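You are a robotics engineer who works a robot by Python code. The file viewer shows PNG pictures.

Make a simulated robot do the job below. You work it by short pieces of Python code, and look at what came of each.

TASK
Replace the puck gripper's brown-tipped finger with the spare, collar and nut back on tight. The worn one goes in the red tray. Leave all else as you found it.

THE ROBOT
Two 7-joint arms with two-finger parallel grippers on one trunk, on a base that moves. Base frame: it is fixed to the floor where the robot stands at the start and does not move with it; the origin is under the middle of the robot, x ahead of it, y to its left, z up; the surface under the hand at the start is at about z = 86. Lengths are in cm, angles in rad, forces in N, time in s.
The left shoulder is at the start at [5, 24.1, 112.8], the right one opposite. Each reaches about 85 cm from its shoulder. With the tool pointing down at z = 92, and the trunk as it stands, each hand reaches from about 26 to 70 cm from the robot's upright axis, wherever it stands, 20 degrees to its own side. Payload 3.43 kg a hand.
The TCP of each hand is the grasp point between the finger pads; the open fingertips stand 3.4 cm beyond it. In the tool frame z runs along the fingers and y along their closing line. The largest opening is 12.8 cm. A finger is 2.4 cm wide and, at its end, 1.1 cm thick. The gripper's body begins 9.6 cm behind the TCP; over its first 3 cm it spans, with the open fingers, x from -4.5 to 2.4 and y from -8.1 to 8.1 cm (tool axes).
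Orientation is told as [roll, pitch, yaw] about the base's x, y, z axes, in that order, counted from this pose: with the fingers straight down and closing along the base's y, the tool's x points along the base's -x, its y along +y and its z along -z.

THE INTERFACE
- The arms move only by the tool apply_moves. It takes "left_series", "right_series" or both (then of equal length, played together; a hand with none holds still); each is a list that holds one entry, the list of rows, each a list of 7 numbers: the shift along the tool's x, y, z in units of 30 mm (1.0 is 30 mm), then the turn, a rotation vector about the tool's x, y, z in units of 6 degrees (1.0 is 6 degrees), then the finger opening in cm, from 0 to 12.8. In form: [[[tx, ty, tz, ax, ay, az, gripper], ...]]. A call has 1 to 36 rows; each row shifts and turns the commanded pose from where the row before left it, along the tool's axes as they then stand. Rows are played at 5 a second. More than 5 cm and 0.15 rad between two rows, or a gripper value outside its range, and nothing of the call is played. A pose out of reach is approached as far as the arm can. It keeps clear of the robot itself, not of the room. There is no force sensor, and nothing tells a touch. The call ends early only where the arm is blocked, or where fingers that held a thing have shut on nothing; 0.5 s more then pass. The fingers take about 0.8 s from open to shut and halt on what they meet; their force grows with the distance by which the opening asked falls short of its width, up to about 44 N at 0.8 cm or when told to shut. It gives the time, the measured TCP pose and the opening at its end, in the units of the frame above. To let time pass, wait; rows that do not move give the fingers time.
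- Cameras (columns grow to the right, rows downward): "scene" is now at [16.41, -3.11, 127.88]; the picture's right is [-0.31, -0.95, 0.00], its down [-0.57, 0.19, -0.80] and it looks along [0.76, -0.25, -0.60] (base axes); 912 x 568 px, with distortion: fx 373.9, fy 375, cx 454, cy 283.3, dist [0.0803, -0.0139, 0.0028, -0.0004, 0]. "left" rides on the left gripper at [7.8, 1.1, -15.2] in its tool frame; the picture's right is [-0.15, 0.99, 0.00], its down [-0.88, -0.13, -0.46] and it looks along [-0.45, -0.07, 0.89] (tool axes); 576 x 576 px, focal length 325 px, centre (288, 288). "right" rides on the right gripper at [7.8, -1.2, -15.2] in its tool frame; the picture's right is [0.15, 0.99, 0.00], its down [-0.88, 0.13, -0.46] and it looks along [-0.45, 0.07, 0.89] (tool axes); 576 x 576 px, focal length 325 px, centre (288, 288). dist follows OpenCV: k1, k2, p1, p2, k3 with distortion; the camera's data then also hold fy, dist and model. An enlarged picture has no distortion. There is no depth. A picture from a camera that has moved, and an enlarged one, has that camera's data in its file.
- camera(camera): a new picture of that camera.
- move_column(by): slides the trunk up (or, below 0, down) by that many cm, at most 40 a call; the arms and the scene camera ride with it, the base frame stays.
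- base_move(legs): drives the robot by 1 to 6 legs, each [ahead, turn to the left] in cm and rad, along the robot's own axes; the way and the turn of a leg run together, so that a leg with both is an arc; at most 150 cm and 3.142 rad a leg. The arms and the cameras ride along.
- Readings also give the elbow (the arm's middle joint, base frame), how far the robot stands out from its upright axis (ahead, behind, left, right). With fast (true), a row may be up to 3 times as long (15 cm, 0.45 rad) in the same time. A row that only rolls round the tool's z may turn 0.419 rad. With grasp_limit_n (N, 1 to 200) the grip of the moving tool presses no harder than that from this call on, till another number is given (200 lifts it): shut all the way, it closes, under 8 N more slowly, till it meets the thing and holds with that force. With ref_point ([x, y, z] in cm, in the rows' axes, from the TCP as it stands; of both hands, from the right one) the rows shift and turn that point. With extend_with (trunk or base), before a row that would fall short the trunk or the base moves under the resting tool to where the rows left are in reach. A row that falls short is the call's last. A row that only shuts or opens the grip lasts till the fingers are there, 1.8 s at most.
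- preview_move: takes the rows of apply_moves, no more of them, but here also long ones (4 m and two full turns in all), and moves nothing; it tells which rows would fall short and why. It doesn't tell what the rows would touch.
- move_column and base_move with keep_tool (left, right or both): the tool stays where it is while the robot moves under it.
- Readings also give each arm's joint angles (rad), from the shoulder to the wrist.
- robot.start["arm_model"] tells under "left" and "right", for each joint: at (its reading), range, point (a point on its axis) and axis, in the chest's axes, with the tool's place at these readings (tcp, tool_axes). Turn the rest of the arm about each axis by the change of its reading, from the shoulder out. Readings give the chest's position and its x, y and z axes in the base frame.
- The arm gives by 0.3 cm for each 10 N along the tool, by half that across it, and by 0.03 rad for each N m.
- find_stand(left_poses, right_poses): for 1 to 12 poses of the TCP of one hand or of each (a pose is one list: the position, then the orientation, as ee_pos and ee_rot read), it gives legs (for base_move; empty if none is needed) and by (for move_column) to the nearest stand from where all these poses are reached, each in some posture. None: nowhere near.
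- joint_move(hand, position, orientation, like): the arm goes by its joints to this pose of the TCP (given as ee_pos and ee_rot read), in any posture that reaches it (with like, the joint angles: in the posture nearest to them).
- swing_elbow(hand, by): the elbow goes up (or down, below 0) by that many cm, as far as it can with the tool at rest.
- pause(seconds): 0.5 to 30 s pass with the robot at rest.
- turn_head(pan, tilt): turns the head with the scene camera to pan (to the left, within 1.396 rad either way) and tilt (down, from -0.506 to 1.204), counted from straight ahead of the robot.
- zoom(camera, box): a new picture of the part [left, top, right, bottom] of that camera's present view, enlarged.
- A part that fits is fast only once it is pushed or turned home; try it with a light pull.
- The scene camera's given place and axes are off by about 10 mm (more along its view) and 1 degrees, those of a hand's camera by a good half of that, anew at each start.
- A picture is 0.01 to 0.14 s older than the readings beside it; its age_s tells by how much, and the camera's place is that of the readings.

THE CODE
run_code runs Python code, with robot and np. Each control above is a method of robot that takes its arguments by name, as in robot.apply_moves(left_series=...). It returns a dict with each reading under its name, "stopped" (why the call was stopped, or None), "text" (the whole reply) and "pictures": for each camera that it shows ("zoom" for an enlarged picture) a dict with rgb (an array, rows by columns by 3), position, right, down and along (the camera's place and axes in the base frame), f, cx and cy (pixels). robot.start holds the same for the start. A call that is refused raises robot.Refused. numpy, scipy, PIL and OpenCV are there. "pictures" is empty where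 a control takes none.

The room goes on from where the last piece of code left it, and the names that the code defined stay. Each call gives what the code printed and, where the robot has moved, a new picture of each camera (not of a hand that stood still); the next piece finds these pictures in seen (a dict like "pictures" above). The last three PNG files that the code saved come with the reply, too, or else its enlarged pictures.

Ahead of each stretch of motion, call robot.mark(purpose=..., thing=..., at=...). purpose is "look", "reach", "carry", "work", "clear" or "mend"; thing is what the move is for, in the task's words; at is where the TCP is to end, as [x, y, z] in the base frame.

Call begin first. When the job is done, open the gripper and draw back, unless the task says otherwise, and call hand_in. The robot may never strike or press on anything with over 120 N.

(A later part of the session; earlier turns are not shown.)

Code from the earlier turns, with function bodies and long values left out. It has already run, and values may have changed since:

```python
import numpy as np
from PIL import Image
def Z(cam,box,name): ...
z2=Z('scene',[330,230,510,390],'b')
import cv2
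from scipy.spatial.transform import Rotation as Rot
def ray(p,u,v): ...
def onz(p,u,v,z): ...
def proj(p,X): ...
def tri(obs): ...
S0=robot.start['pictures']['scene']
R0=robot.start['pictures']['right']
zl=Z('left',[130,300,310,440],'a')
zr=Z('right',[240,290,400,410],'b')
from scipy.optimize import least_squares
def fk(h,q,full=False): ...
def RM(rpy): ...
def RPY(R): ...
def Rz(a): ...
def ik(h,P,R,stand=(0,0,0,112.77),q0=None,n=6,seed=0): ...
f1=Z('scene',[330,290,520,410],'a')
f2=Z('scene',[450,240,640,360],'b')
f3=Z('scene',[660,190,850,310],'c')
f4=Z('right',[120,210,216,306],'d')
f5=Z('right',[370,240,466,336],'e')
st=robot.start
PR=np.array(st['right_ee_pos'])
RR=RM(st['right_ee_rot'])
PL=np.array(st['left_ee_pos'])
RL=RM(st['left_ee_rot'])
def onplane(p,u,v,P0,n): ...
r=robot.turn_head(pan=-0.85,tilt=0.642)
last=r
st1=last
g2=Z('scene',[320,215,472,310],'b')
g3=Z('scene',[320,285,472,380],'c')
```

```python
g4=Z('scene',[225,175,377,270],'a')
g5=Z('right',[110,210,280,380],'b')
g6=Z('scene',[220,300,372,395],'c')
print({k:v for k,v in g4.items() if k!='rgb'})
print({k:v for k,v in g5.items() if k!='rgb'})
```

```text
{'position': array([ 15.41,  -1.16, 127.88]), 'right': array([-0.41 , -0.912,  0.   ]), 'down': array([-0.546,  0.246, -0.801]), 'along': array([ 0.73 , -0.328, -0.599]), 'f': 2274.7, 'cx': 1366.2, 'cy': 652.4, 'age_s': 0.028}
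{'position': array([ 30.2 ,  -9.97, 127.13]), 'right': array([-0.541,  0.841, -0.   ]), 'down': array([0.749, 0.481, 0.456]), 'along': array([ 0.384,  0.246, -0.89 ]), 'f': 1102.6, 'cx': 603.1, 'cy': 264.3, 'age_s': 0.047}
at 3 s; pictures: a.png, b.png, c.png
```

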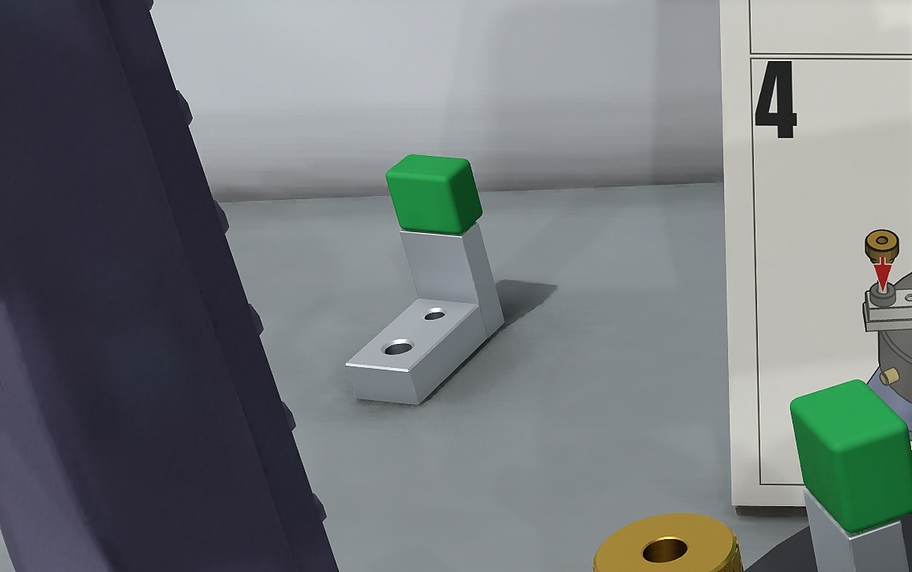

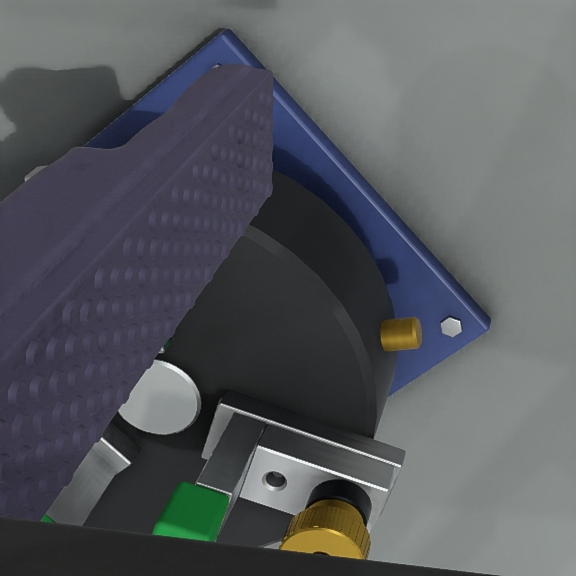

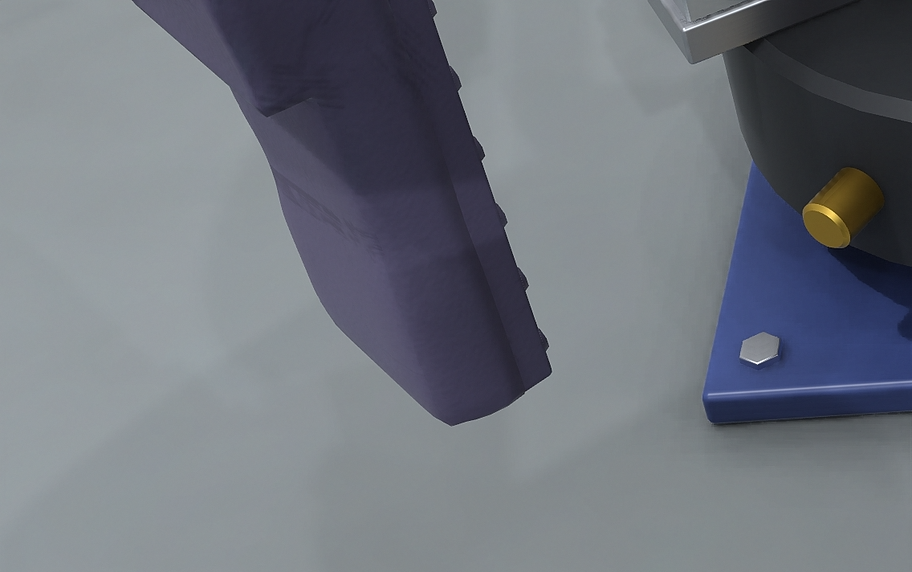

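```python
PRI=dict(cx=(54,5),cy=(-11,5),psi=(0.71,.3),zt=(99,5),r_end=(8,2),r_up=(3.6,2),r_in=(2.4,2),w=(2.2,1),hb=(1.3,1),hu=(2.4,1),r_pin=(4.5,2),r_stud=(6.7,2),hn=(3,1),hexd=(6.8,2),zhex=(88,5),hcap=(-2,2),
         tipx=(1.17,.03),tipy=(0.04,.04),tipz=(3.38,.04))
for c_,s_ in (('scene',1.),('right',.55),('left',.55)):
    for i in range(3): PRI[f'{c_}_t{i}']=(0,s_*(1.5 if i==2 else 0.8)); PRI[f'{c_}_r{i}']=(0,s_*0.015)
def fpt(m,k,r,lat,z):
    a=m['psi']+[0,-2*np.pi/3,2*np.pi/3][k];d=np.array([np.cos(a),np.sin(a),0]);l=np.array([-d[1],d[0],0])
    return np.array([m['cx'],m['cy'],m['zt']])-r*d+lat*l+np.array([0,0,z])
def feat(m,n):
    if n[0]=='hex':
        a=m['psi']-np.pi/3;return np.array([m['cx'],m['cy'],m['zhex']])+Rz(a)@np.array([-m['hexd']*n[2],n[1]*m['hexd'],0])
    if n[0]=='cap': return fpt(m,0,0,0,m['hcap'])
    if n[0]=='free': return np.array([m[n[1]+c] for c in 'xyz'])
    k=n[1];s=n[2]*m['w']/2 if len(n)>2 else 0
    r,z=dict(endtop=('r_end',0),endbot=('r_end',-m['hb']),knee=('r_up',0),pin=('r_pin',0),nut=('r_stud',m['hn']),upout=('r_up',m['hu']),upin=('r_in',m['hu']),inbot=('r_in',-m['hb']),hole=('r_stud',0))[n[0]]
    return fpt(m,k,m[r],s,z)
def corr(p,cam,m,view=None):
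    B=np.array([p['right'],p['down'],p['along']]).T
    U,_,Vt=np.linalg.svd(B);B=U@Vt
    t=np.array([m[f'{cam}_t{i}'] for i in range(3)]);rv=np.array([m[f'{cam}_r{i}'] for i in range(3)])
    if view is not None and f'{view}_t0' in m:
        t=t+np.array([m[f'{view}_t{i}'] for i in range(3)]);rv=rv+np.array([m[f'{view}_r{i}'] for i in range(3)])
    q=dict(p);q['position']=np.array(p['position'])+B@t
    B2=B@cv2.Rodrigues(rv)[0];q['right'],q['down'],q['along']=B2.T
    return q
OBS=[]   # (pic,cam,view,[(feature,u,v,sigma)])
TOBS=[]  # (pic,cam,view,P,R,width,[(sx,sy,u,v)])
def addview(v):
    for i in range(3): PRI[f'{v}_t{i}']=(0,.06);PRI[f'{v}_r{i}']=(0,.002)
def add(p,cam,view,L,sig=1.5):
    addview(view);OBS.append((p,cam,view,[(n,u,v,sig) for n,u,v in L]))
def pose(st,h='right'): return np.array(st[h+'_ee_pos']),RM(st[h+'_ee_rot'])
def addt(p,cam,view,st,h,L): addview(view);TOBS.append((p,cam,view,*pose(st,h),st[h+'_grip_width'],L))
def BA(verbose=False):
    ks=list(PRI);x0=np.array([PRI[k][0] for k in ks],float);sg=np.array([PRI[k][1] for k in ks],float)
    def res(y,pr=False):
        m=dict(zip(ks,x0+y*sg));out=[y]
        for p,cam,view,L in OBS:
            q=corr(p,cam,m,view)
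            for n,u,v,s in L:
                e=proj(q,feat(m,n))-[u,v];out.append(e/s)
                if pr and np.linalg.norm(e)>2*s: print(view,n,e)
        for p,cam,view,P,R,w,L in TOBS:
            q=corr(p,cam,m,view if cam=='scene' else None)
            for sx,sy,u,v in L:
                e=proj(q,P+R@np.array([sx*m['tipx'],sy*(w/2+m['tipy']),m['tipz']]))-[u,v];out.append(e/6)
                if pr: print('tip',view,sx,sy,e)
        return np.concatenate(out)
    r=least_squares(res,np.zeros(len(ks)),loss='soft_l1',f_scale=2.5)
    if verbose: res(r.x,True)
    sd=np.sqrt(np.diag(np.linalg.inv(r.jac.T@r.jac)))*sg
    return dict(zip(ks,x0+r.x*sg)),dict(zip(ks,sd))
add(z2,'scene','s0',[(('hex',-1,1),620,465),(('hex',1,1),259,460),(('pin',0),554,188),(('nut',0),613,138),(('endtop',0,1),629,239),(('endtop',0,-1),663,205),(('knee',0,-1),548,165),(('pin',1),313,185),(('nut',1),233,135),(('endtop',1,-1),219,235),(('endtop',1,1),200,201)])
add(zl,'left','l0',[(('hex',-1,1),192,183),(('hex',1,1),482,236),(('pin',0),179,426),(('endtop',0,1),114,361),(('endbot',0,1),127,335),(('knee',0,1),217,421)])
add(zr,'right','r0',[(('hex',-1,1),231,188),(('hex',1,1),502,318),(('endtop',0,1),217,372),(('endbot',0,1),216,343)])
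add(g2,'scene','s1',[(('endtop',0,1),773,441),(('endtop',0,-1),820,383),(('knee',0,1),579,385),(('knee',0,-1),628,331),(('pin',0),642,366),(('endbot',0,1),772,494),(('upout',0,1),565,283),(('upin',0,1),519,268),(('inbot',0,1),532,421),(('nut',0),737,277),
 (('endtop',1,-1),91,477),(('endtop',1,1),51,426),(('knee',1,-1),304,401),(('knee',1,1),261,349),(('pin',1),239,387),(('endbot',1,-1),106,528),(('upout',1,-1),292,296),(('upin',1,-1),339,280),(('upout',1,1),244,251),(('inbot',1,-1),361,431),(('nut',1),104,308),
 (('nut',2),453,36),(('inbot',2,-1),409,296),(('inbot',2,1),505,293),(('cap',),457,388)])
add(g3,'scene','s1',[(('hex',-1,1),775,394),(('hex',1,1),172,433)])
add(g5,'right','r1',[(('endtop',1,-1),391,490),(('knee',1,-1),255,446),(('pin',1),274,480),(('upout',1,-1),231,494),(('upin',1,-1),196,482),(('endbot',1,-1),391,464),(('inbot',1,-1),236,415),(('hex',1,1),451,326),(('cap',),161,397)])
st0=robot.start
addt(f4,'right','r0',st0,'right',[(1,-1,423,127),(-1,-1,420,347)]);addt(f5,'right','r0',st0,'right',[(1,1,181,130),(-1,1,118,325)])
addt(f3,'scene','s0',st0,'right',[(-1,-1,201,458),(1,-1,332,549)]);addt(f2,'scene','s0',st0,'right',[(1,1,495,531)]);addt(f1,'scene','s0',st0,'left',[(1,-1,397,549)])
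addt(g2,'scene','s1',st1,'right',[(-1,-1,693,246),(1,-1,820,306)]);addt(g6,'scene','s1',st1,'right',[(1,1,551,373)])
M,SD=BA(True)
def show():
    print({k:(round(M[k],3),round(SD[k],3)) for k in M if not (k[1].isdigit())})
    print('nut',feat(M,('nut',0)))
np.set_printoptions(legacy='1.25')
show()
```

```text
s1 ('knee', 0, 1) [-3.487 -0.432]
s1 ('endtop', 1, 1) [ 1.603 -3.215]
s1 ('upout', 1, -1) [-4.72   1.247]
s1 ('nut', 2) [-4.228  1.227]
r1 ('endtop', 1, -1) [-3.137  0.251]
r1 ('endbot', 1, -1) [3.846 1.853]
r1 ('inbot', 1, -1) [-1.285 -3.809]
r1 ('cap',) [-5.243  0.097]
tip r0 1 -1 [2.388 2.985]
tip r0 -1 -1 [ 2.66  -4.141]
tip r0 1 1 [-2.252 -0.544]
tip r0 -1 1 [-3.631  0.747]
tip s0 -1 -1 [ 0.221 -2.356]
tip s0 1 -1 [1.638 1.011]
tip s0 1 1 [-0.885  0.704]
tip s0 1 -1 [3.63  3.473]
tip s1 -1 -1 [-3.082 -2.587]
tip s1 1 -1 [-0.349 -1.029]
tip s1 1 1 [-1.875 -1.785]
Traceback (most recent call last):
  File "code11", line 70, in <module>
    show()
    ~~~~^^
  File "code11", line 67, in show
    print({k:(round(M[k],3),round(SD[k],3)) for k in M if not (k[1].isdigit())})
                                                               ~^^^
IndexError: string index out of range
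at 3 s; pictures: none, as the robot has not moved
```

```python
import re
def show():
    print({k:(round(M[k],3),round(SD[k],3)) for k in M if not re.match(r'[srl]\d',k)})
    print('nut',feat(M,('nut',0)))
show()
def C(p,cam,view=None): return corr(p,cam,M,view)
zt=M['zhex']-1.3
for z in (86,zt):
    q=C(g4,'scene');print(z,'spare',onz(q,355,399,z),onz(q,419,404,z),onz(q,503,323,z))
    q=C(S0,'scene');print('edge',onz(q,0,490,z),onz(q,880,505,z))
    q=C(g3,'scene');print('plate bottom',onz(q,120,510,z),onz(q,830,462,z),feat(M,('hex',1,1)),feat(M,('hex',-1,1)))
```

```text
{'cx': (57.603, 0.284), 'cy': (-11.853, 0.094), 'psi': (0.688, 0.003), 'zt': (96.901, 0.22), 'r_end': (8.721, 0.063), 'r_up': (3.987, 0.032), 'r_in': (2.819, 0.026), 'w': (2.267, 0.03), 'hb': (1.38, 0.025), 'hu': (2.612, 0.029), 'r_pin': (4.977, 0.041), 'r_stud': (7.406, 0.056), 'hn': (3.056, 0.032), 'hexd': (6.782, 0.05), 'zhex': (87.275, 0.29), 'hcap': (-2.123, 0.048), 'tipx': (1.169, 0.02), 'tipy': (0.067, 0.026), 'tipz': (3.377, 0.04), 'scene_t0': (0.023, 0.096), 'scene_r0': (-0.003, 0.003), 'scene_t1': (1.271, 0.099), 'scene_r1': (0.008, 0.003), 'scene_t2': (1.947, 0.101), 'scene_r2': (0.014, 0.002), 'right_t0': (-0.188, 0.104), 'right_r0': (0.003, 0.004), 'right_t1': (0.153, 0.093), 'right_r1': (-0.006, 0.004), 'right_t2': (-0.319, 0.115), 'right_r2': (-0.004, 0.003), 'left_t0': (0.207, 0.293), 'left_r0': (0.003, 0.006), 'left_t1': (0.019, 0.287), 'left_r1': (0.001, 0.006), 'left_t2': (0.754, 0.223), 'left_r2': (-0.007, 0.005)}
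nut [ 51.882 -16.556  99.958]
86 spare [91.985  1.57  86.   ] [90.68  -0.375 86.   ] [95.331 -3.815 86.   ]
edge [50.557 32.274 86.   ] [ 21.205 -46.859  86.   ]
plate bottom [53.085 -1.59  86.   ] [ 47.533 -16.563  86.   ] [53.638 -3.12  87.275] [ 48.87  -15.818  87.275]
85.97522053474616 spare [92.032  1.572 85.975] [90.726 -0.374 85.975] [95.381 -3.817 85.975]
edge [50.577 32.296 85.975] [ 21.208 -46.886  85.975]
plate bottom [53.109 -1.59  85.975] [ 47.553 -16.573  85.975] [53.638 -3.12  87.275] [ 48.87  -15.818  87.275]
at 3 s; pictures: none, as the robot has not moved
```

```python
CMD={'P':np.array(st1['right_ee_pos'],float),'R':RM([0.001,0.0005,0.425]),'g':12.8}
def mkrows(poses,P=None,R=None):
    P=CMD['P'] if P is None else P;R=CMD['R'] if R is None else R;rows=[]
    for P2,R2,g in poses:
        t=R.T@(P2-P)/3;a=Rot.from_matrix(R.T@R2).as_rotvec()/np.radians(6)
        t[np.abs(t)<1e-7]=0;a[np.abs(a)<1e-7]=0
        rows.append([float(x) for x in (*t,*a,g)]);P,R=P2,R2
    return rows
def line(P2,R2=None,g=None,n=None,v=3.0,w=0.14,start=None,ease=True):
    P,R,g0=start if start is not None else (CMD['P'],CMD['R'],CMD['g'])
    P2=np.array(P2,float);R2=R if R2 is None else R2;g=g0 if g is None else g
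    rv=Rot.from_matrix(R.T@R2).as_rotvec()
    if n is None: n=max(1,int(np.ceil(max(np.linalg.norm(P2-P)/v*(1.5 if ease else 1),np.linalg.norm(rv)/w))))
    out=[]
    for i in range(1,n+1):
        s=i/n;e=s*s*(3-2*s) if ease else s
        out.append((P+(P2-P)*e,R@Rot.from_rotvec(rv*s).as_matrix(),g0+(g-g0)*s))
    return out
LOG=[]
def brief(r):
    P,R=pose(r)
    print('t',r['time_s'],'stopped',r['stopped'],'pos',P,'rot',r['right_ee_rot'],'grip',r['right_grip_width'],'| meas-cmd',P-CMD['P'],Rot.from_matrix(R@CMD['R'].T).as_rotvec(),'q',r['right_joint angles'],'elbow',r['right_elbow'],'chest',r['chest position'])
def play(poses,**kw):
    global last
    r=robot.apply_moves(right_series=[mkrows(poses)],**kw);last=r
    CMD['P'],CMD['R'],CMD['g']=poses[-1]
    LOG.append((CMD['P'].copy(),CMD['R'].copy(),*pose(r),r['right_grip_width']))
    brief(r)
    if r['stopped']: print(r['text']);raise RuntimeError('stopped')
    return r
def prev(poses): print(robot.preview_move(right_series=[mkrows(poses)])['text'])
def YR(y): return RM([0,0,y])
N=feat(M,('nut',0));psi=M['psi']
pa=line([N[0],N[1],106.3],YR(psi-np.pi),5.0)
print(len(pa));prev(pa)
prev([pa[9],pa[-1],(np.array([N[0],N[1],102.1]),YR(psi-np.pi),5),(np.array([N[0],N[1],102.1]),YR(psi-np.pi/2),5),(np.array([N[0],N[1],102.1]),YR(psi),5),(np.array([N[0],N[1],107]),YR(psi),5)])
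q=C(g2,'scene','s1');print('tip top',[onplane(q,u,v,fpt(M,0,3,M['w']/2,0),fpt(M,0,0,1,0)-fpt(M,0,0,0,0)) for u,v in [(560,186),(493,171),(562,279)]])
```

```text
21
every row is in reach
every row is in reach
tip top [array([ 53.785, -13.525, 101.888]), array([ 55.012, -12.516, 101.839]), array([ 53.893, -13.435,  99.595])]
at 3 s; pictures: scene
```

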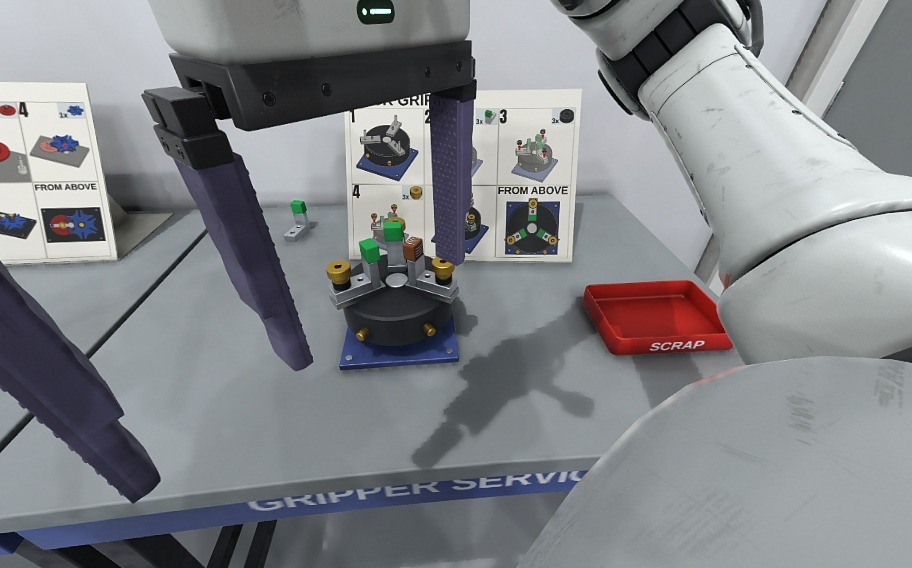

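```python
robot.mark(purpose='reach',thing='nut of the brown-tipped finger',at=[float(N[0]),float(N[1]),102.1])
st2=play(line([N[0],N[1],106.8],YR(psi-np.pi),5.0))
R2=robot.camera(camera='right')['pictures']['right']
def ZP(cam,X,half,name,base=None):
    base=base or robot.camera(camera=cam)['pictures'][cam]
    u,v=proj(C(base,cam),X);u=int(round(u));v=int(round(v))
    H,W=base['rgb'].shape[:2]
    hx=half if cam!='scene' else int(half*1.6)
    u=min(max(u,hx),W-hx);v=min(max(v,half),H-half)
    return Z(cam,[u-hx,v-half,u+hx,v+half],name)
h1=ZP('right',fpt(M,0,5.5,0,1.5),48,'a')
h2=ZP('right',fpt(M,0,0,0,0),130,'b')
h3=ZP('scene',N+[0,0,0.5],48,'c')
```

```text
t 7.8 stopped None pos [ 51.87 -16.62 106.73] rot [0.003, 0.002, -2.449] grip 5.04 | meas-cmd [-0.012 -0.064 -0.07 ] [-0.001 -0.003  0.005] q [2.236, 1.173, -1.827, 1.789, -1.244, 1.864, 0.367] elbow [36.18, -40.62, 121.08] chest [-0.09, 0.04, 112.81]
at 8 s; pictures: scene, right, a.png, b.png, c.png
```

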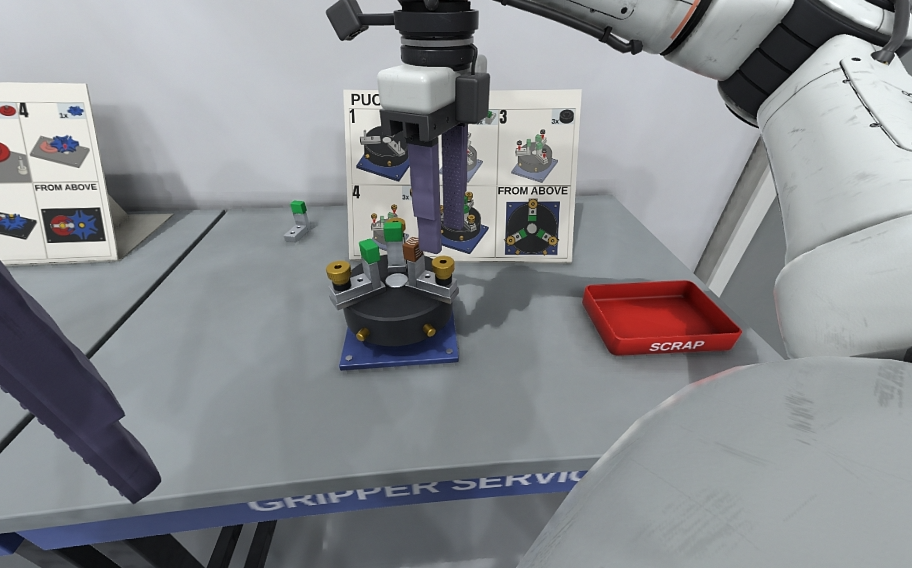

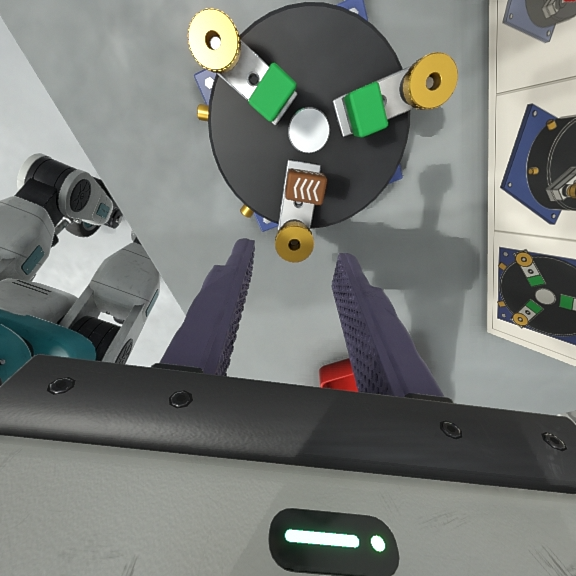

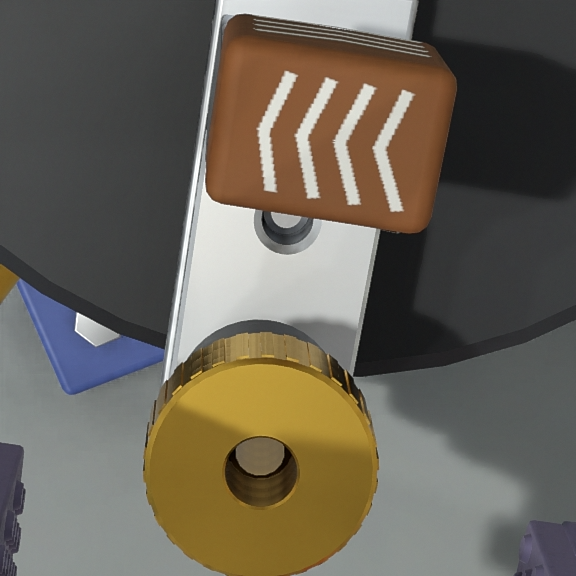

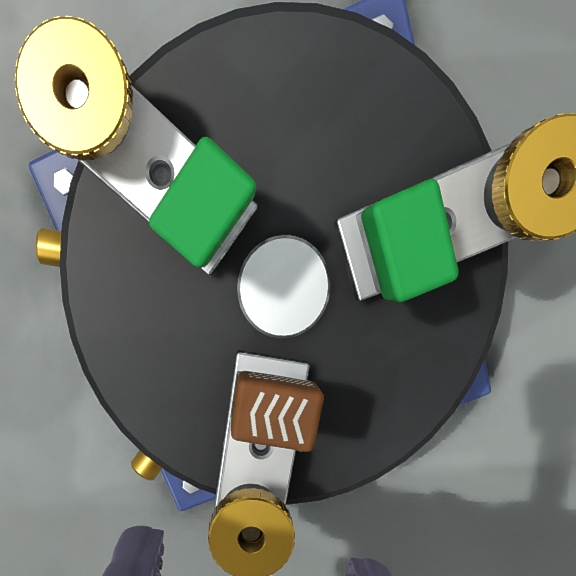

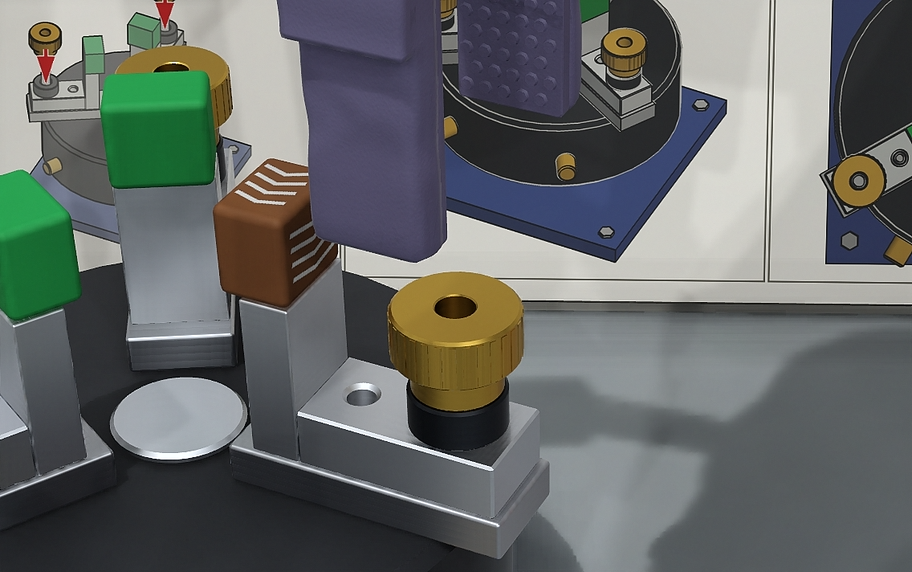

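```python
add(h1,'right','r2',[(('nut',0),261.5,472),(('pin',0),287.5,222)])
add(h2,'right','r2',[(('nut',1),70.5,86),(('nut',2),558,178),(('pin',1),161,173),(('cap',),283.5,286)],1.0)
add(h3,'scene','s2',[(('nut',0),455,306),(('pin',0),362,394),(('endtop',0,1),493,469),(('endtop',0,-1),539,410),(('cap',),179,415)])
addt(h3,'scene','s2',st2,'right',[(1,1,461,97),(-1,1,562,117),(-1,-1,446,243)])
M,SD=BA(True);show()
N=feat(M,('nut',0))
def circ(c,r,n=72,R=None):
    a=np.linspace(0,2*np.pi,n+1);X=np.c_[r*np.cos(a),r*np.sin(a),0*a]
    return np.array(c)+(X if R is None else X@R.T)
def overlay(q,curves,name,crop=None,s=2,col=(255,0,0),dots=True):
    im=q['rgb'];x0,y0,x1,y1=crop or (0,0,im.shape[1],im.shape[0])
    im=cv2.resize(np.ascontiguousarray(im[y0:y1,x0:x1]),None,fx=s,fy=s,interpolation=cv2.INTER_CUBIC)
    for cv in curves:
        pts=np.array([(proj(q,X)-[x0,y0])*s for X in cv])
        if dots and len(cv)>20 or len(cv)==1:
            for p in pts: cv2.circle(im,tuple(np.round(p).astype(int)),1,col,-1)
        else: cv2.polylines(im,[np.round(pts).astype(np.int32)],False,col,1,cv2.LINE_AA)
    Image.fromarray(im).save(name+'.png');return im
up=np.array([0,0,1.])
cur=[circ(N,1.4),circ(N,.44),circ(N-1.2*up,1.4),circ(N-2.0*up,1.0),circ(N-M['hn']*up,1.1)]
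overlay(C(h3,'scene','s2'),cur,'a',(330,240,580,490),4)
overlay(C(h1,'right','r2'),cur[:2]+[circ(N-0.7*up,.3)],'b',(100,280,420,576),3)
b2=Z('right',[0,130,240,370],'c')
```

```text
s1 ('knee', 0, 1) [-3.445 -0.582]
s1 ('endtop', 1, 1) [ 1.332 -3.289]
s1 ('upout', 1, -1) [-4.795  1.203]
s1 ('nut', 2) [-4.251  1.915]
r1 ('endtop', 1, -1) [-3.218  0.227]
r1 ('endbot', 1, -1) [3.742 1.837]
r1 ('inbot', 1, -1) [-1.31  -3.813]
r1 ('cap',) [-5.269  0.33 ]
r2 ('cap',) [0.178 2.04 ]
tip r0 1 -1 [3.997 2.92 ]
tip r0 -1 -1 [ 4.051 -5.168]
tip r0 1 1 [-4.398 -1.614]
tip r0 -1 1 [-5.103 -1.179]
tip s0 -1 -1 [ 0.31  -2.337]
tip s0 1 -1 [1.451 0.99 ]
tip s0 1 1 [-2.17   1.444]
tip s0 1 -1 [4.748 3.879]
tip s1 -1 -1 [-2.693 -2.756]
tip s1 1 -1 [-0.148 -1.223]
tip s1 1 1 [-2.678 -0.148]
tip s2 1 1 [ 0.443 -4.829]
tip s2 -1 1 [ 1.228 -1.928]
tip s2 -1 -1 [ 3.406 -4.934]
{'cx': (57.61, 0.083), 'cy': (-11.863, 0.054), 'psi': (0.688, 0.003), 'zt': (96.878, 0.09), 'r_end': (8.732, 0.027), 'r_up': (3.99, 0.018), 'r_in': (2.82, 0.018), 'w': (2.268, 0.023), 'hb': (1.386, 0.022), 'hu': (2.613, 0.023), 'r_pin': (4.991, 0.02), 'r_stud': (7.382, 0.027), 'hn': (3.041, 0.023), 'hexd': (6.79, 0.025), 'zhex': (87.234, 0.118), 'hcap': (-2.122, 0.035), 'tipx': (1.168, 0.02), 'tipy': (0.079, 0.025), 'tipz': (3.377, 0.04), 'scene_t0': (0.021, 0.085), 'scene_r0': (-0.004, 0.003), 'scene_t1': (1.231, 0.091), 'scene_r1': (0.008, 0.002), 'scene_t2': (1.939, 0.097), 'scene_r2': (0.014, 0.002), 'right_t0': (-0.213, 0.081), 'right_r0': (0.006, 0.003), 'right_t1': (0.225, 0.075), 'right_r1': (-0.005, 0.003), 'right_t2': (-0.409, 0.096), 'right_r2': (-0.003, 0.003), 'left_t0': (0.209, 0.289), 'left_r0': (0.003, 0.006), 'left_t1': (0.006, 0.286), 'left_r1': (0.001, 0.006), 'left_t2': (0.722, 0.219), 'left_r2': (-0.007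, 0.005)}
nut [ 51.905 -16.549  99.919]
at 8 s; pictures: a.png, b.png, c.png
```

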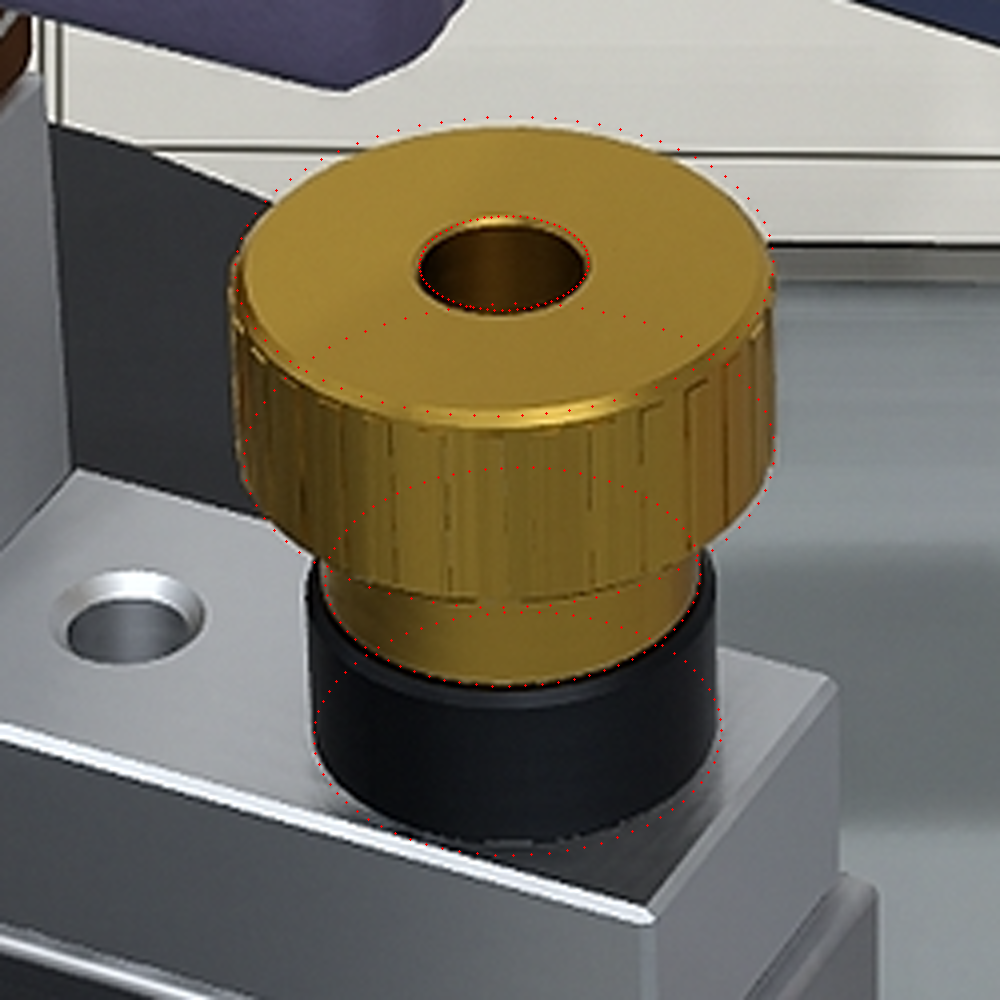

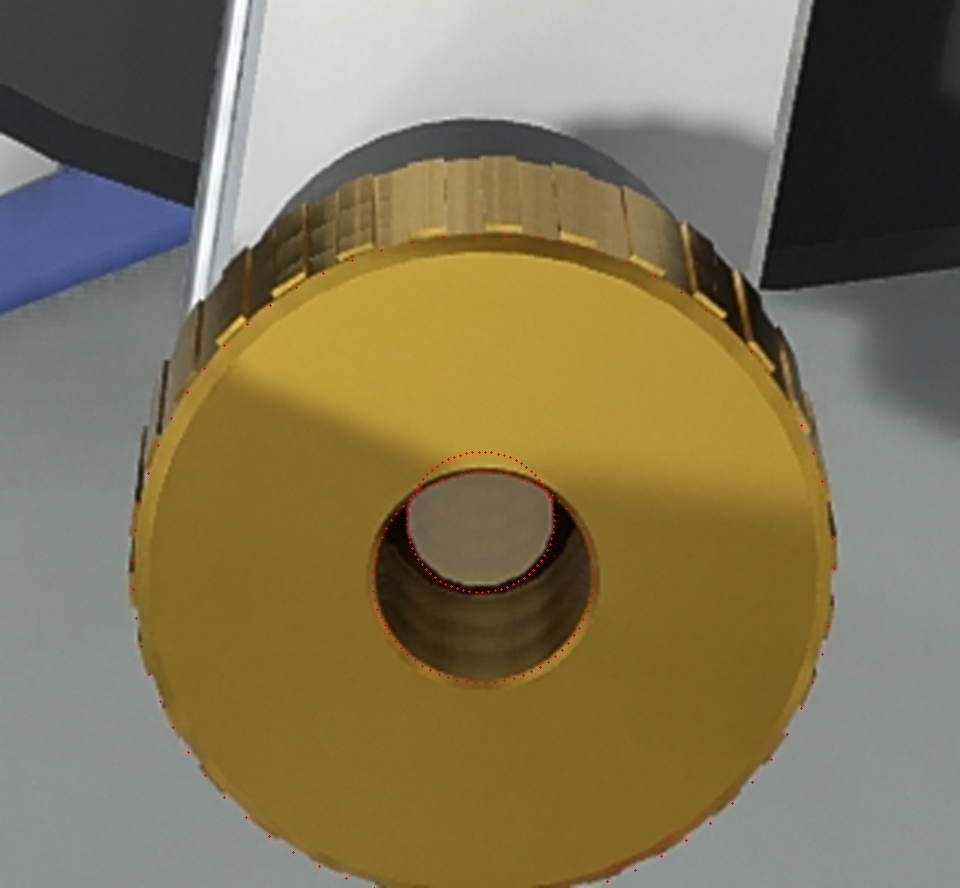

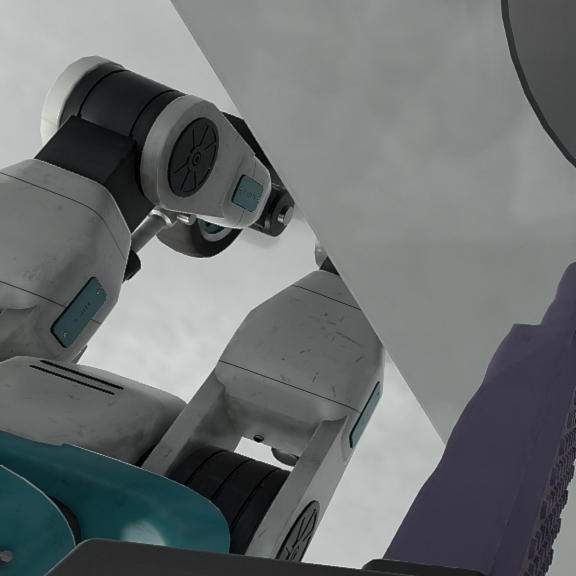

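```python
def fkw(st,h='right'):
    p,T=fk(h,st[h+'_joint angles']);B=np.array(st['chest axes']).T
    return B@p+st['chest position'],B@T
for p,s in ((R0,st0),(g5,st1),(h1,st2)):
    P,R=pose(s);print(R.T@(p['position']-P),R.T@p['right'],R.T@p['down'],R.T@p['along'],'fk',fkw(s)[0]-P,RPY(fkw(s)[1]),s['right_ee_rot'])
q=C(h1,'right');P,R=pose(st2);print(R.T@(onz(q,261.5,472,N[2])-P))
```

```text
[  7.839  -1.238 -15.15 ] [0.146 0.989 0.   ] [-0.88   0.13  -0.457] [-0.452  0.066  0.89 ] fk [-0.039 -0.099 -0.071] [-0.001 -0.    -0.001] [0.0, 0.0, -0.001]
[  7.852  -1.11  -14.894] [0.146 0.989 0.002] [-0.88   0.131 -0.457] [-0.452  0.064  0.89 ] fk [-0.115 -0.046 -0.109] [0.    0.    0.426] [0.002, 0.001, 0.425]
[  7.702  -1.308 -14.989] [0.146 0.989 0.002] [-0.882  0.131 -0.453] [-0.449  0.065  0.891] fk [-0.059 -0.007 -0.055] [ 0.002  0.003 -2.451] [0.003, 0.002, -2.449]
[ 0.105 -0.081  6.811]
at 8 s; pictures: none, as the robot has not moved
```

```python
CMD['P']=CMD['P']+np.array([-0.02,-0.04,-0.05]);CMD['R']=Rot.from_rotvec([-0.001,-0.002,0.003]).as_matrix()@CMD['R']
psi=M['psi']
st3=play(line([N[0],N[1],102.0],YR(psi-np.pi),3.7,n=5))
k1=Z('right',[242,218,338,314],'a')
k2=ZP('scene',N+[0,0,0.5],48,'b')
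print(k1['f'],k1['cx'],k1['cy'],k2['position'],h3['position'])
```

```text
t 9.5 stopped None pos [ 51.99 -16.51 101.89] rot [-0.004, -0.004, -2.451] grip 3.65 | meas-cmd [ 0.085  0.039 -0.11 ] [0.001 0.006 0.003] q [2.147, 1.216, -1.852, 1.854, -1.304, 1.768, 0.372] elbow [35.96, -41.22, 119.35] chest [-0.09, 0.03, 112.81]
1952.5 276.0 420.0 [ 15.41  -1.16 127.92] [ 15.41  -1.15 127.92]
at 10 s; pictures: scene, right, a.png, b.png
```

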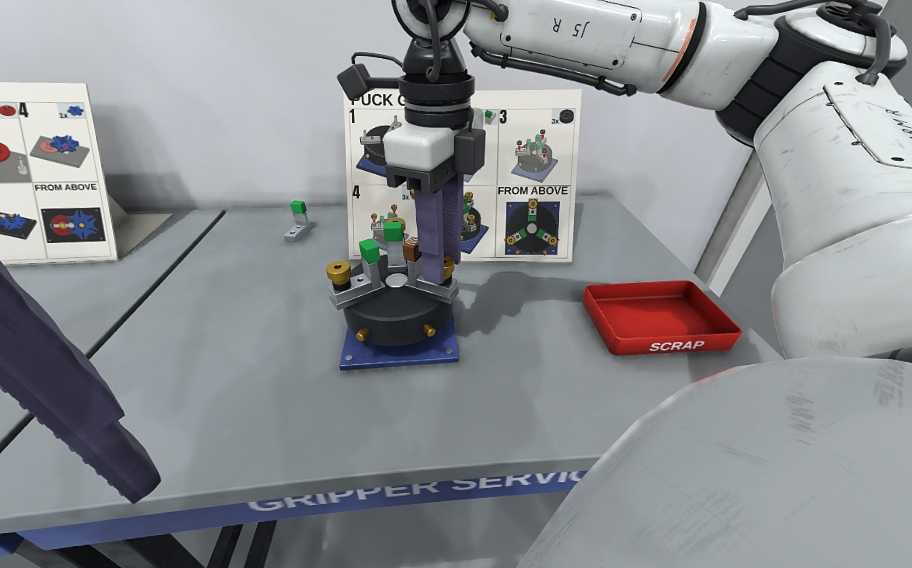

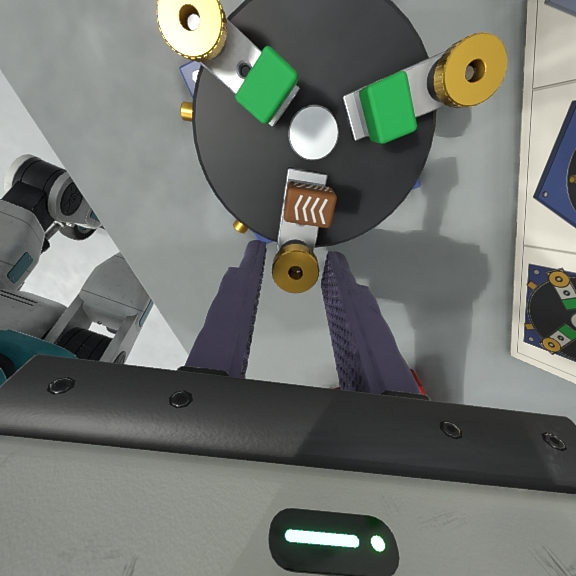

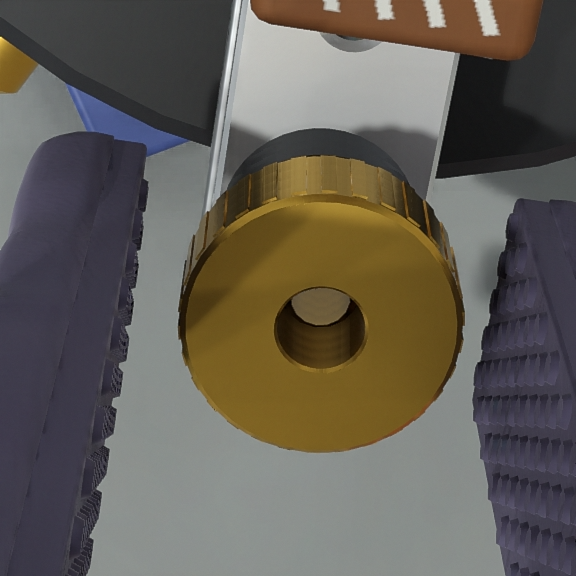

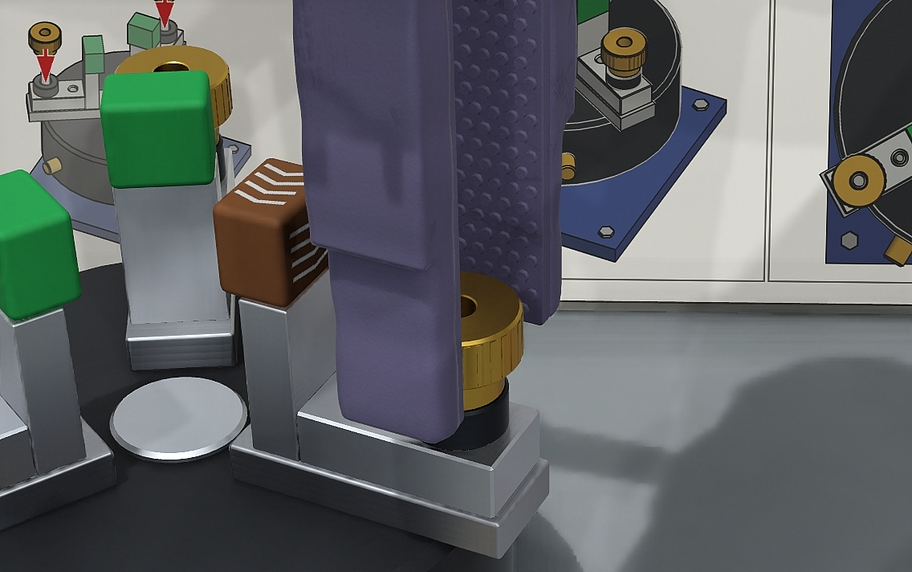

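```python
TCp=np.array([7.8,-1.2,-15.05]);TCR=np.array([[0.146,0.9893,0],[-0.8805,0.130,-0.456],[-0.451,0.0665,0.890]]).T
def hand(p,st=None):
    P,R=(np.zeros(3),np.eye(3)) if st is None else pose(st)
    q=dict(p);q['position']=P+R@TCp;q['right'],q['down'],q['along']=(R@TCR).T;return q
def T(p): return C(hand(p),'right')
STS={'r0':st0,'r1':st1,'r2':st2}
OBS=[(hand(p,STS[v]) if c=='right' else p,c,v,L) for p,c,v,L in OBS]
TOBS=[(hand(p,STS[v]) if c=='right' else p,c,v,P,R,w,L) for p,c,v,P,R,w,L in TOBS]
add(hand(k1,st3),'right','r3',[(('nut',0),321,328.5)])
addt(hand(k1,st3),'right','r3',st3,'right',[(1,-1,146,143),(1,1,518,199)])
addt(k2,'scene','s2',st3,'right',[(-1,1,541,326),(-1,-1,462,424)])
M,SD=BA();show();N=feat(M,('nut',0))
def circfit(q,c0,r,Rm=np.eye(3),rng=5,arc=(0,360),free_r=False,fixz=False,it=3):
    c=np.array(c0,float);im=cv2.GaussianBlur(q['rgb'].astype(np.float32),(0,0),0.8)
    a=np.radians(np.linspace(*arc,90,endpoint=False));U=np.c_[np.cos(a),np.sin(a),0*a]@Rm.T
    for k in range(it):
        pts=np.array([proj(q,c+r*u) for u in U]);tg=np.array([proj(q,c+r*(u+0.01*np.cross(Rm[:,2],u))) for u in U])-pts
        nr=np.c_[tg[:,1],-tg[:,0]];nr/=np.linalg.norm(nr,axis=1)[:,None]
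        ts=np.arange(-rng,rng+.01,.25);G=pts[:,None]+ts[None,:,None]*nr[:,None]-0.5
        v=cv2.remap(im,G[...,0].astype(np.float32),G[...,1].astype(np.float32),cv2.INTER_CUBIC)
        g=np.linalg.norm(np.gradient(v,axis=1),axis=2);e=pts+ts[g.argmax(1)][:,None]*nr
        def res(x):
            cc=np.array([x[0],x[1],c0[2] if fixz else x[2]]);rr=x[3] if free_r else r
            return ((np.array([proj(q,cc+rr*u) for u in U])-e)*nr).sum(1)
        s=least_squares(res,np.r_[c,r],loss='cauchy',f_scale=0.5);c=np.array([s.x[0],s.x[1],c0[2] if fixz else s.x[2]]);r=s.x[3] if free_r else r
        rng=max(2,rng*0.6)
    return c,r,float(np.median(np.abs(s.fun)))
P,R=pose(st3);print('from model',R.T@(N-P))
q=T(k1);c0=onz(q,321,328.5,P[2]-N[2]);print(c0,circfit(q,c0,0.44,fixz=True,free_r=True))
```

```text
{'cx': (57.724, 0.061), 'cy': (-11.89, 0.046), 'psi': (0.687, 0.003), 'zt': (96.822, 0.076), 'r_end': (8.758, 0.024), 'r_up': (4.001, 0.017), 'r_in': (2.827, 0.018), 'w': (2.275, 0.023), 'hb': (1.389, 0.022), 'hu': (2.622, 0.023), 'r_pin': (5.008, 0.019), 'r_stud': (7.409, 0.025), 'hn': (3.05, 0.022), 'hexd': (6.809, 0.023), 'zhex': (87.149, 0.1), 'hcap': (-2.128, 0.035), 'tipx': (1.166, 0.018), 'tipy': (0.075, 0.022), 'tipz': (3.377, 0.04), 'scene_t0': (0.024, 0.082), 'scene_r0': (-0.004, 0.002), 'scene_t1': (1.238, 0.088), 'scene_r1': (0.008, 0.002), 'scene_t2': (1.922, 0.095), 'scene_r2': (0.015, 0.002), 'right_t0': (-0.248, 0.072), 'right_r0': (0.006, 0.003), 'right_t1': (0.245, 0.069), 'right_r1': (-0.005, 0.003), 'right_t2': (-0.415, 0.091), 'right_r2': (-0.003, 0.003), 'left_t0': (0.222, 0.29), 'left_r0': (0.003, 0.006), 'left_t1': (0.02, 0.286), 'left_r1': (0.002, 0.006), 'left_t2': (0.707, 0.219), 'left_r2': (-0.006, 0.005)}
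nut [ 51.995 -16.588  99.872]
from model [-0.038  0.072  2.018]
[0.023 0.043 2.018] (array([0.016, 0.029, 2.018]), 0.44438881150362564, 0.5945435014775289)
at 10 s; pictures: none, as the robot has not moved
```

```python
def grip(g): return [(CMD['P'].copy(),CMD['R'].copy(),g)]
def roll(ang,step=0.35,start=None,dz=0.0):
    P,R,g=start if start is not None else (CMD['P'],CMD['R'],CMD['g'])
    n=int(np.ceil(abs(ang)/step))+1
    wts=np.ones(n);wts[0]=wts[-1]=0.5;s=np.cumsum(wts)/wts.sum()
    return [(P+np.array([0,0,dz*x]),R@Rz(-ang*x),g) for x in s]
robot.mark(purpose='work',thing='nut of the brown-tipped finger',at=[float(x) for x in CMD['P']])
st4=play(grip(0.0))
k3=Z('right',[242,218,338,314],'a')
st5=play(roll(np.pi,0.27))
k4=Z('right',[242,218,338,314],'b')
k5=ZP('scene',N+[0,0,0.5],48,'c')
```

```text
t 10.1 stopped None pos [ 52.03 -16.56 101.89] rot [-0.003, -0.002, -2.451] grip 2.68 | meas-cmd [ 0.125 -0.011 -0.11 ] [0.001 0.003 0.003] q [2.147, 1.218, -1.852, 1.855, -1.306, 1.768, 0.372] elbow [35.96, -41.22, 119.35] chest [-0.06, 0.05, 112.81]
t 13.1 stopped None pos [ 51.91 -16.62 101.95] rot [-0.002, 0.002, 0.687] grip 2.68 | meas-cmd [ 0.005 -0.071 -0.05 ] [-0.003  0.    -0.001] q [2.04, 1.225, -1.719, 1.859, -1.333, 1.81, -2.751] elbow [36.46, -41.29, 117.9] chest [-0.1, 0.03, 112.74]
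at 13 s; pictures: scene, right, a.png, b.png, c.png
```

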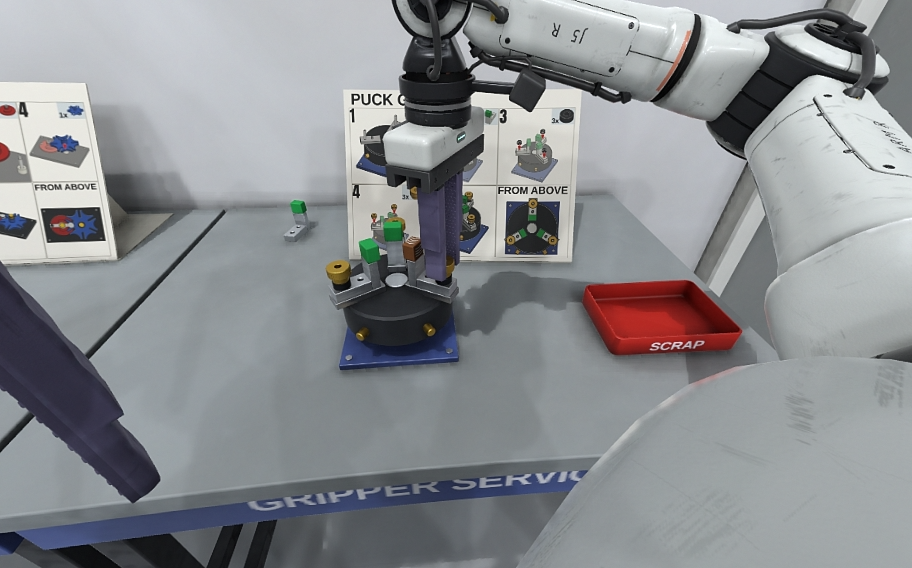

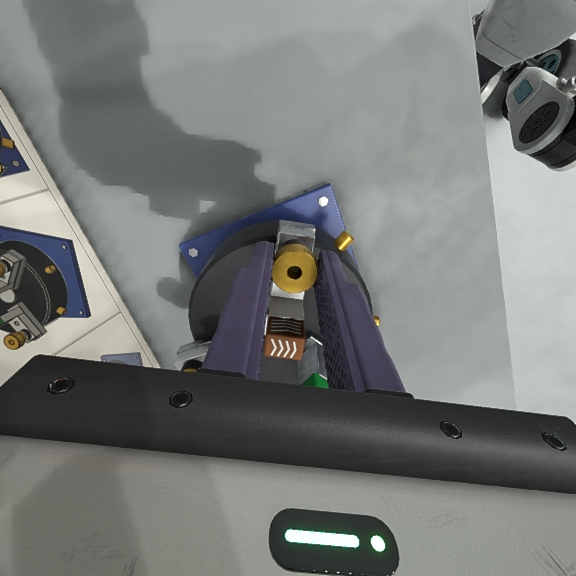

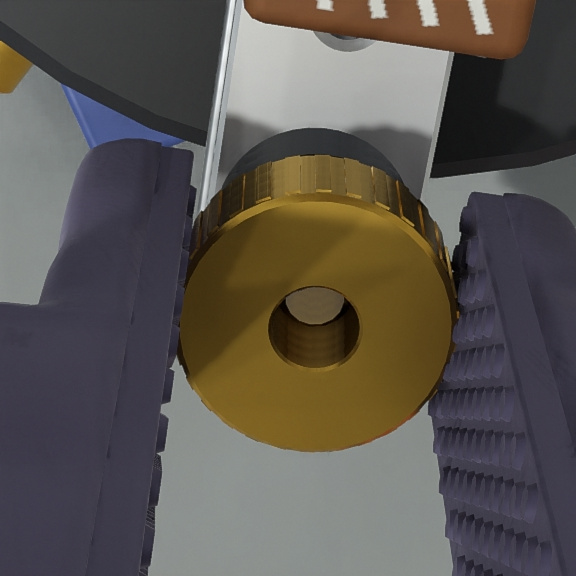

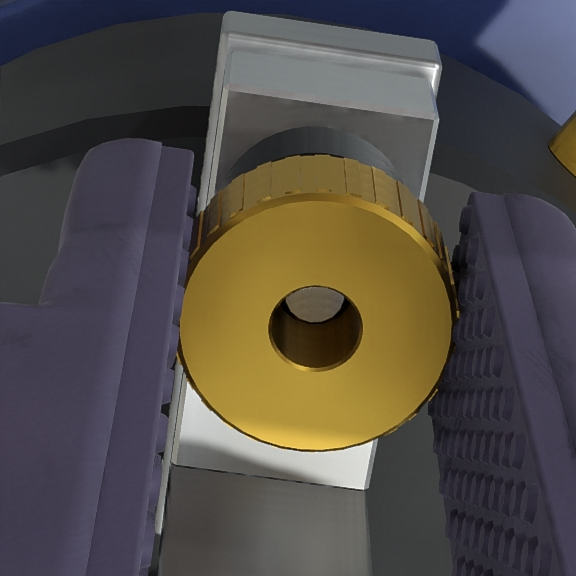

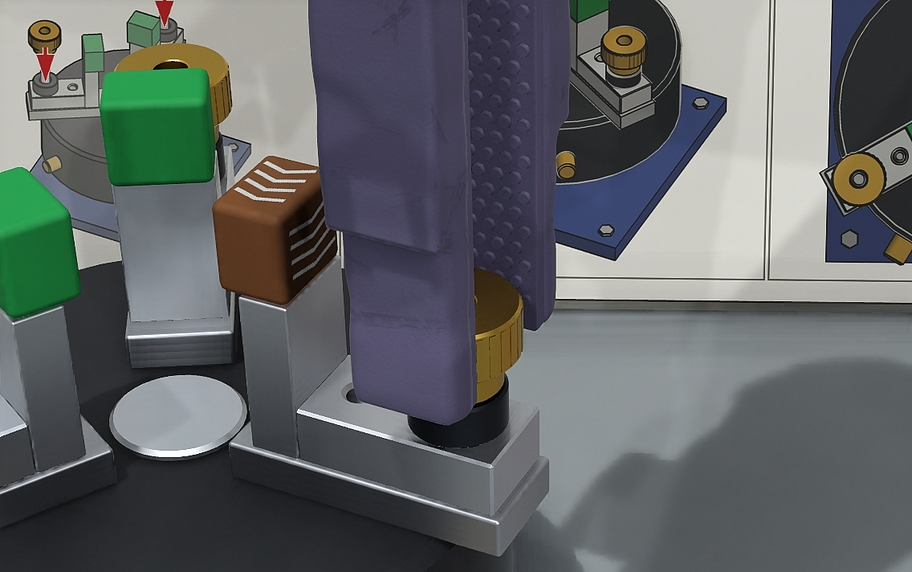

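```python
def crops(ps,box,s,name):
    ims=[cv2.resize(np.ascontiguousarray(p['rgb'][box[1]:box[3],box[0]:box[2]]),None,fx=s,fy=s,interpolation=cv2.INTER_CUBIC) for p in ps]
    Image.fromarray(np.hstack(ims)).save(name+'.png')
crops([h3,k5],(460,260,560,480),5,'a')
crops([k3,k4],(260,270,370,380),5,'b')
def shift(p,q,box,r=25):
    a=cv2.cvtColor(p['rgb'],cv2.COLOR_RGB2GRAY).astype(np.float32);b=cv2.cvtColor(q['rgb'],cv2.COLOR_RGB2GRAY).astype(np.float32)
    def gm(x): x=cv2.GaussianBlur(x,(0,0),1);return np.sqrt(np.hypot(cv2.Sobel(x,cv2.CV_32F,1,0),cv2.Sobel(x,cv2.CV_32F,0,1)))
    a,b=gm(a),gm(b)
    t=a[box[1]:box[3],box[0]:box[2]];w=b[box[1]-r:box[3]+r,box[0]-r:box[2]+r]
    c=cv2.matchTemplate(w,t,cv2.TM_CCOEFF_NORMED);j,i=np.unravel_index(c.argmax(),c.shape)
    f=lambda m,z,p:0.5*(m-p)/(m-2*z+p)
    try: return np.array([i-r+f(*c[j,i-1:i+2]),j-r+f(*c[j-1:j+2,i]),c.max()])
    except Exception: return np.array([i-r,j-r,c.max()])
print(shift(h3,k5,(100,360,260,470)),shift(h3,k5,(490,330,535,385)))
for k in (k3,k4):
    q=T(k);print(circfit(q,onz(q,315,327,2.02),0.44,fixz=True,free_r=True), circfit(q,[0,0,2.06],1.4,arc=(115,245),fixz=True))
k6=Z('right',[170,170,390,390],'c')
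```

```text
[-0.578 -2.317  0.967] [-0.683 -4.733  0.711]
(array([ 0.017, -0.028,  2.02 ]), 0.4448038078034079, 0.5107728719062634) (array([ 0.02 , -0.011,  2.06 ]), 1.4, 0.28317245920275036)
(array([ 0.032, -0.007,  2.02 ]), 0.445784951216783, 0.4192863338959092) (array([ 0.022, -0.008,  2.06 ]), 1.4, 0.1948733022360598)
at 13 s; pictures: a.png, b.png, c.png
```

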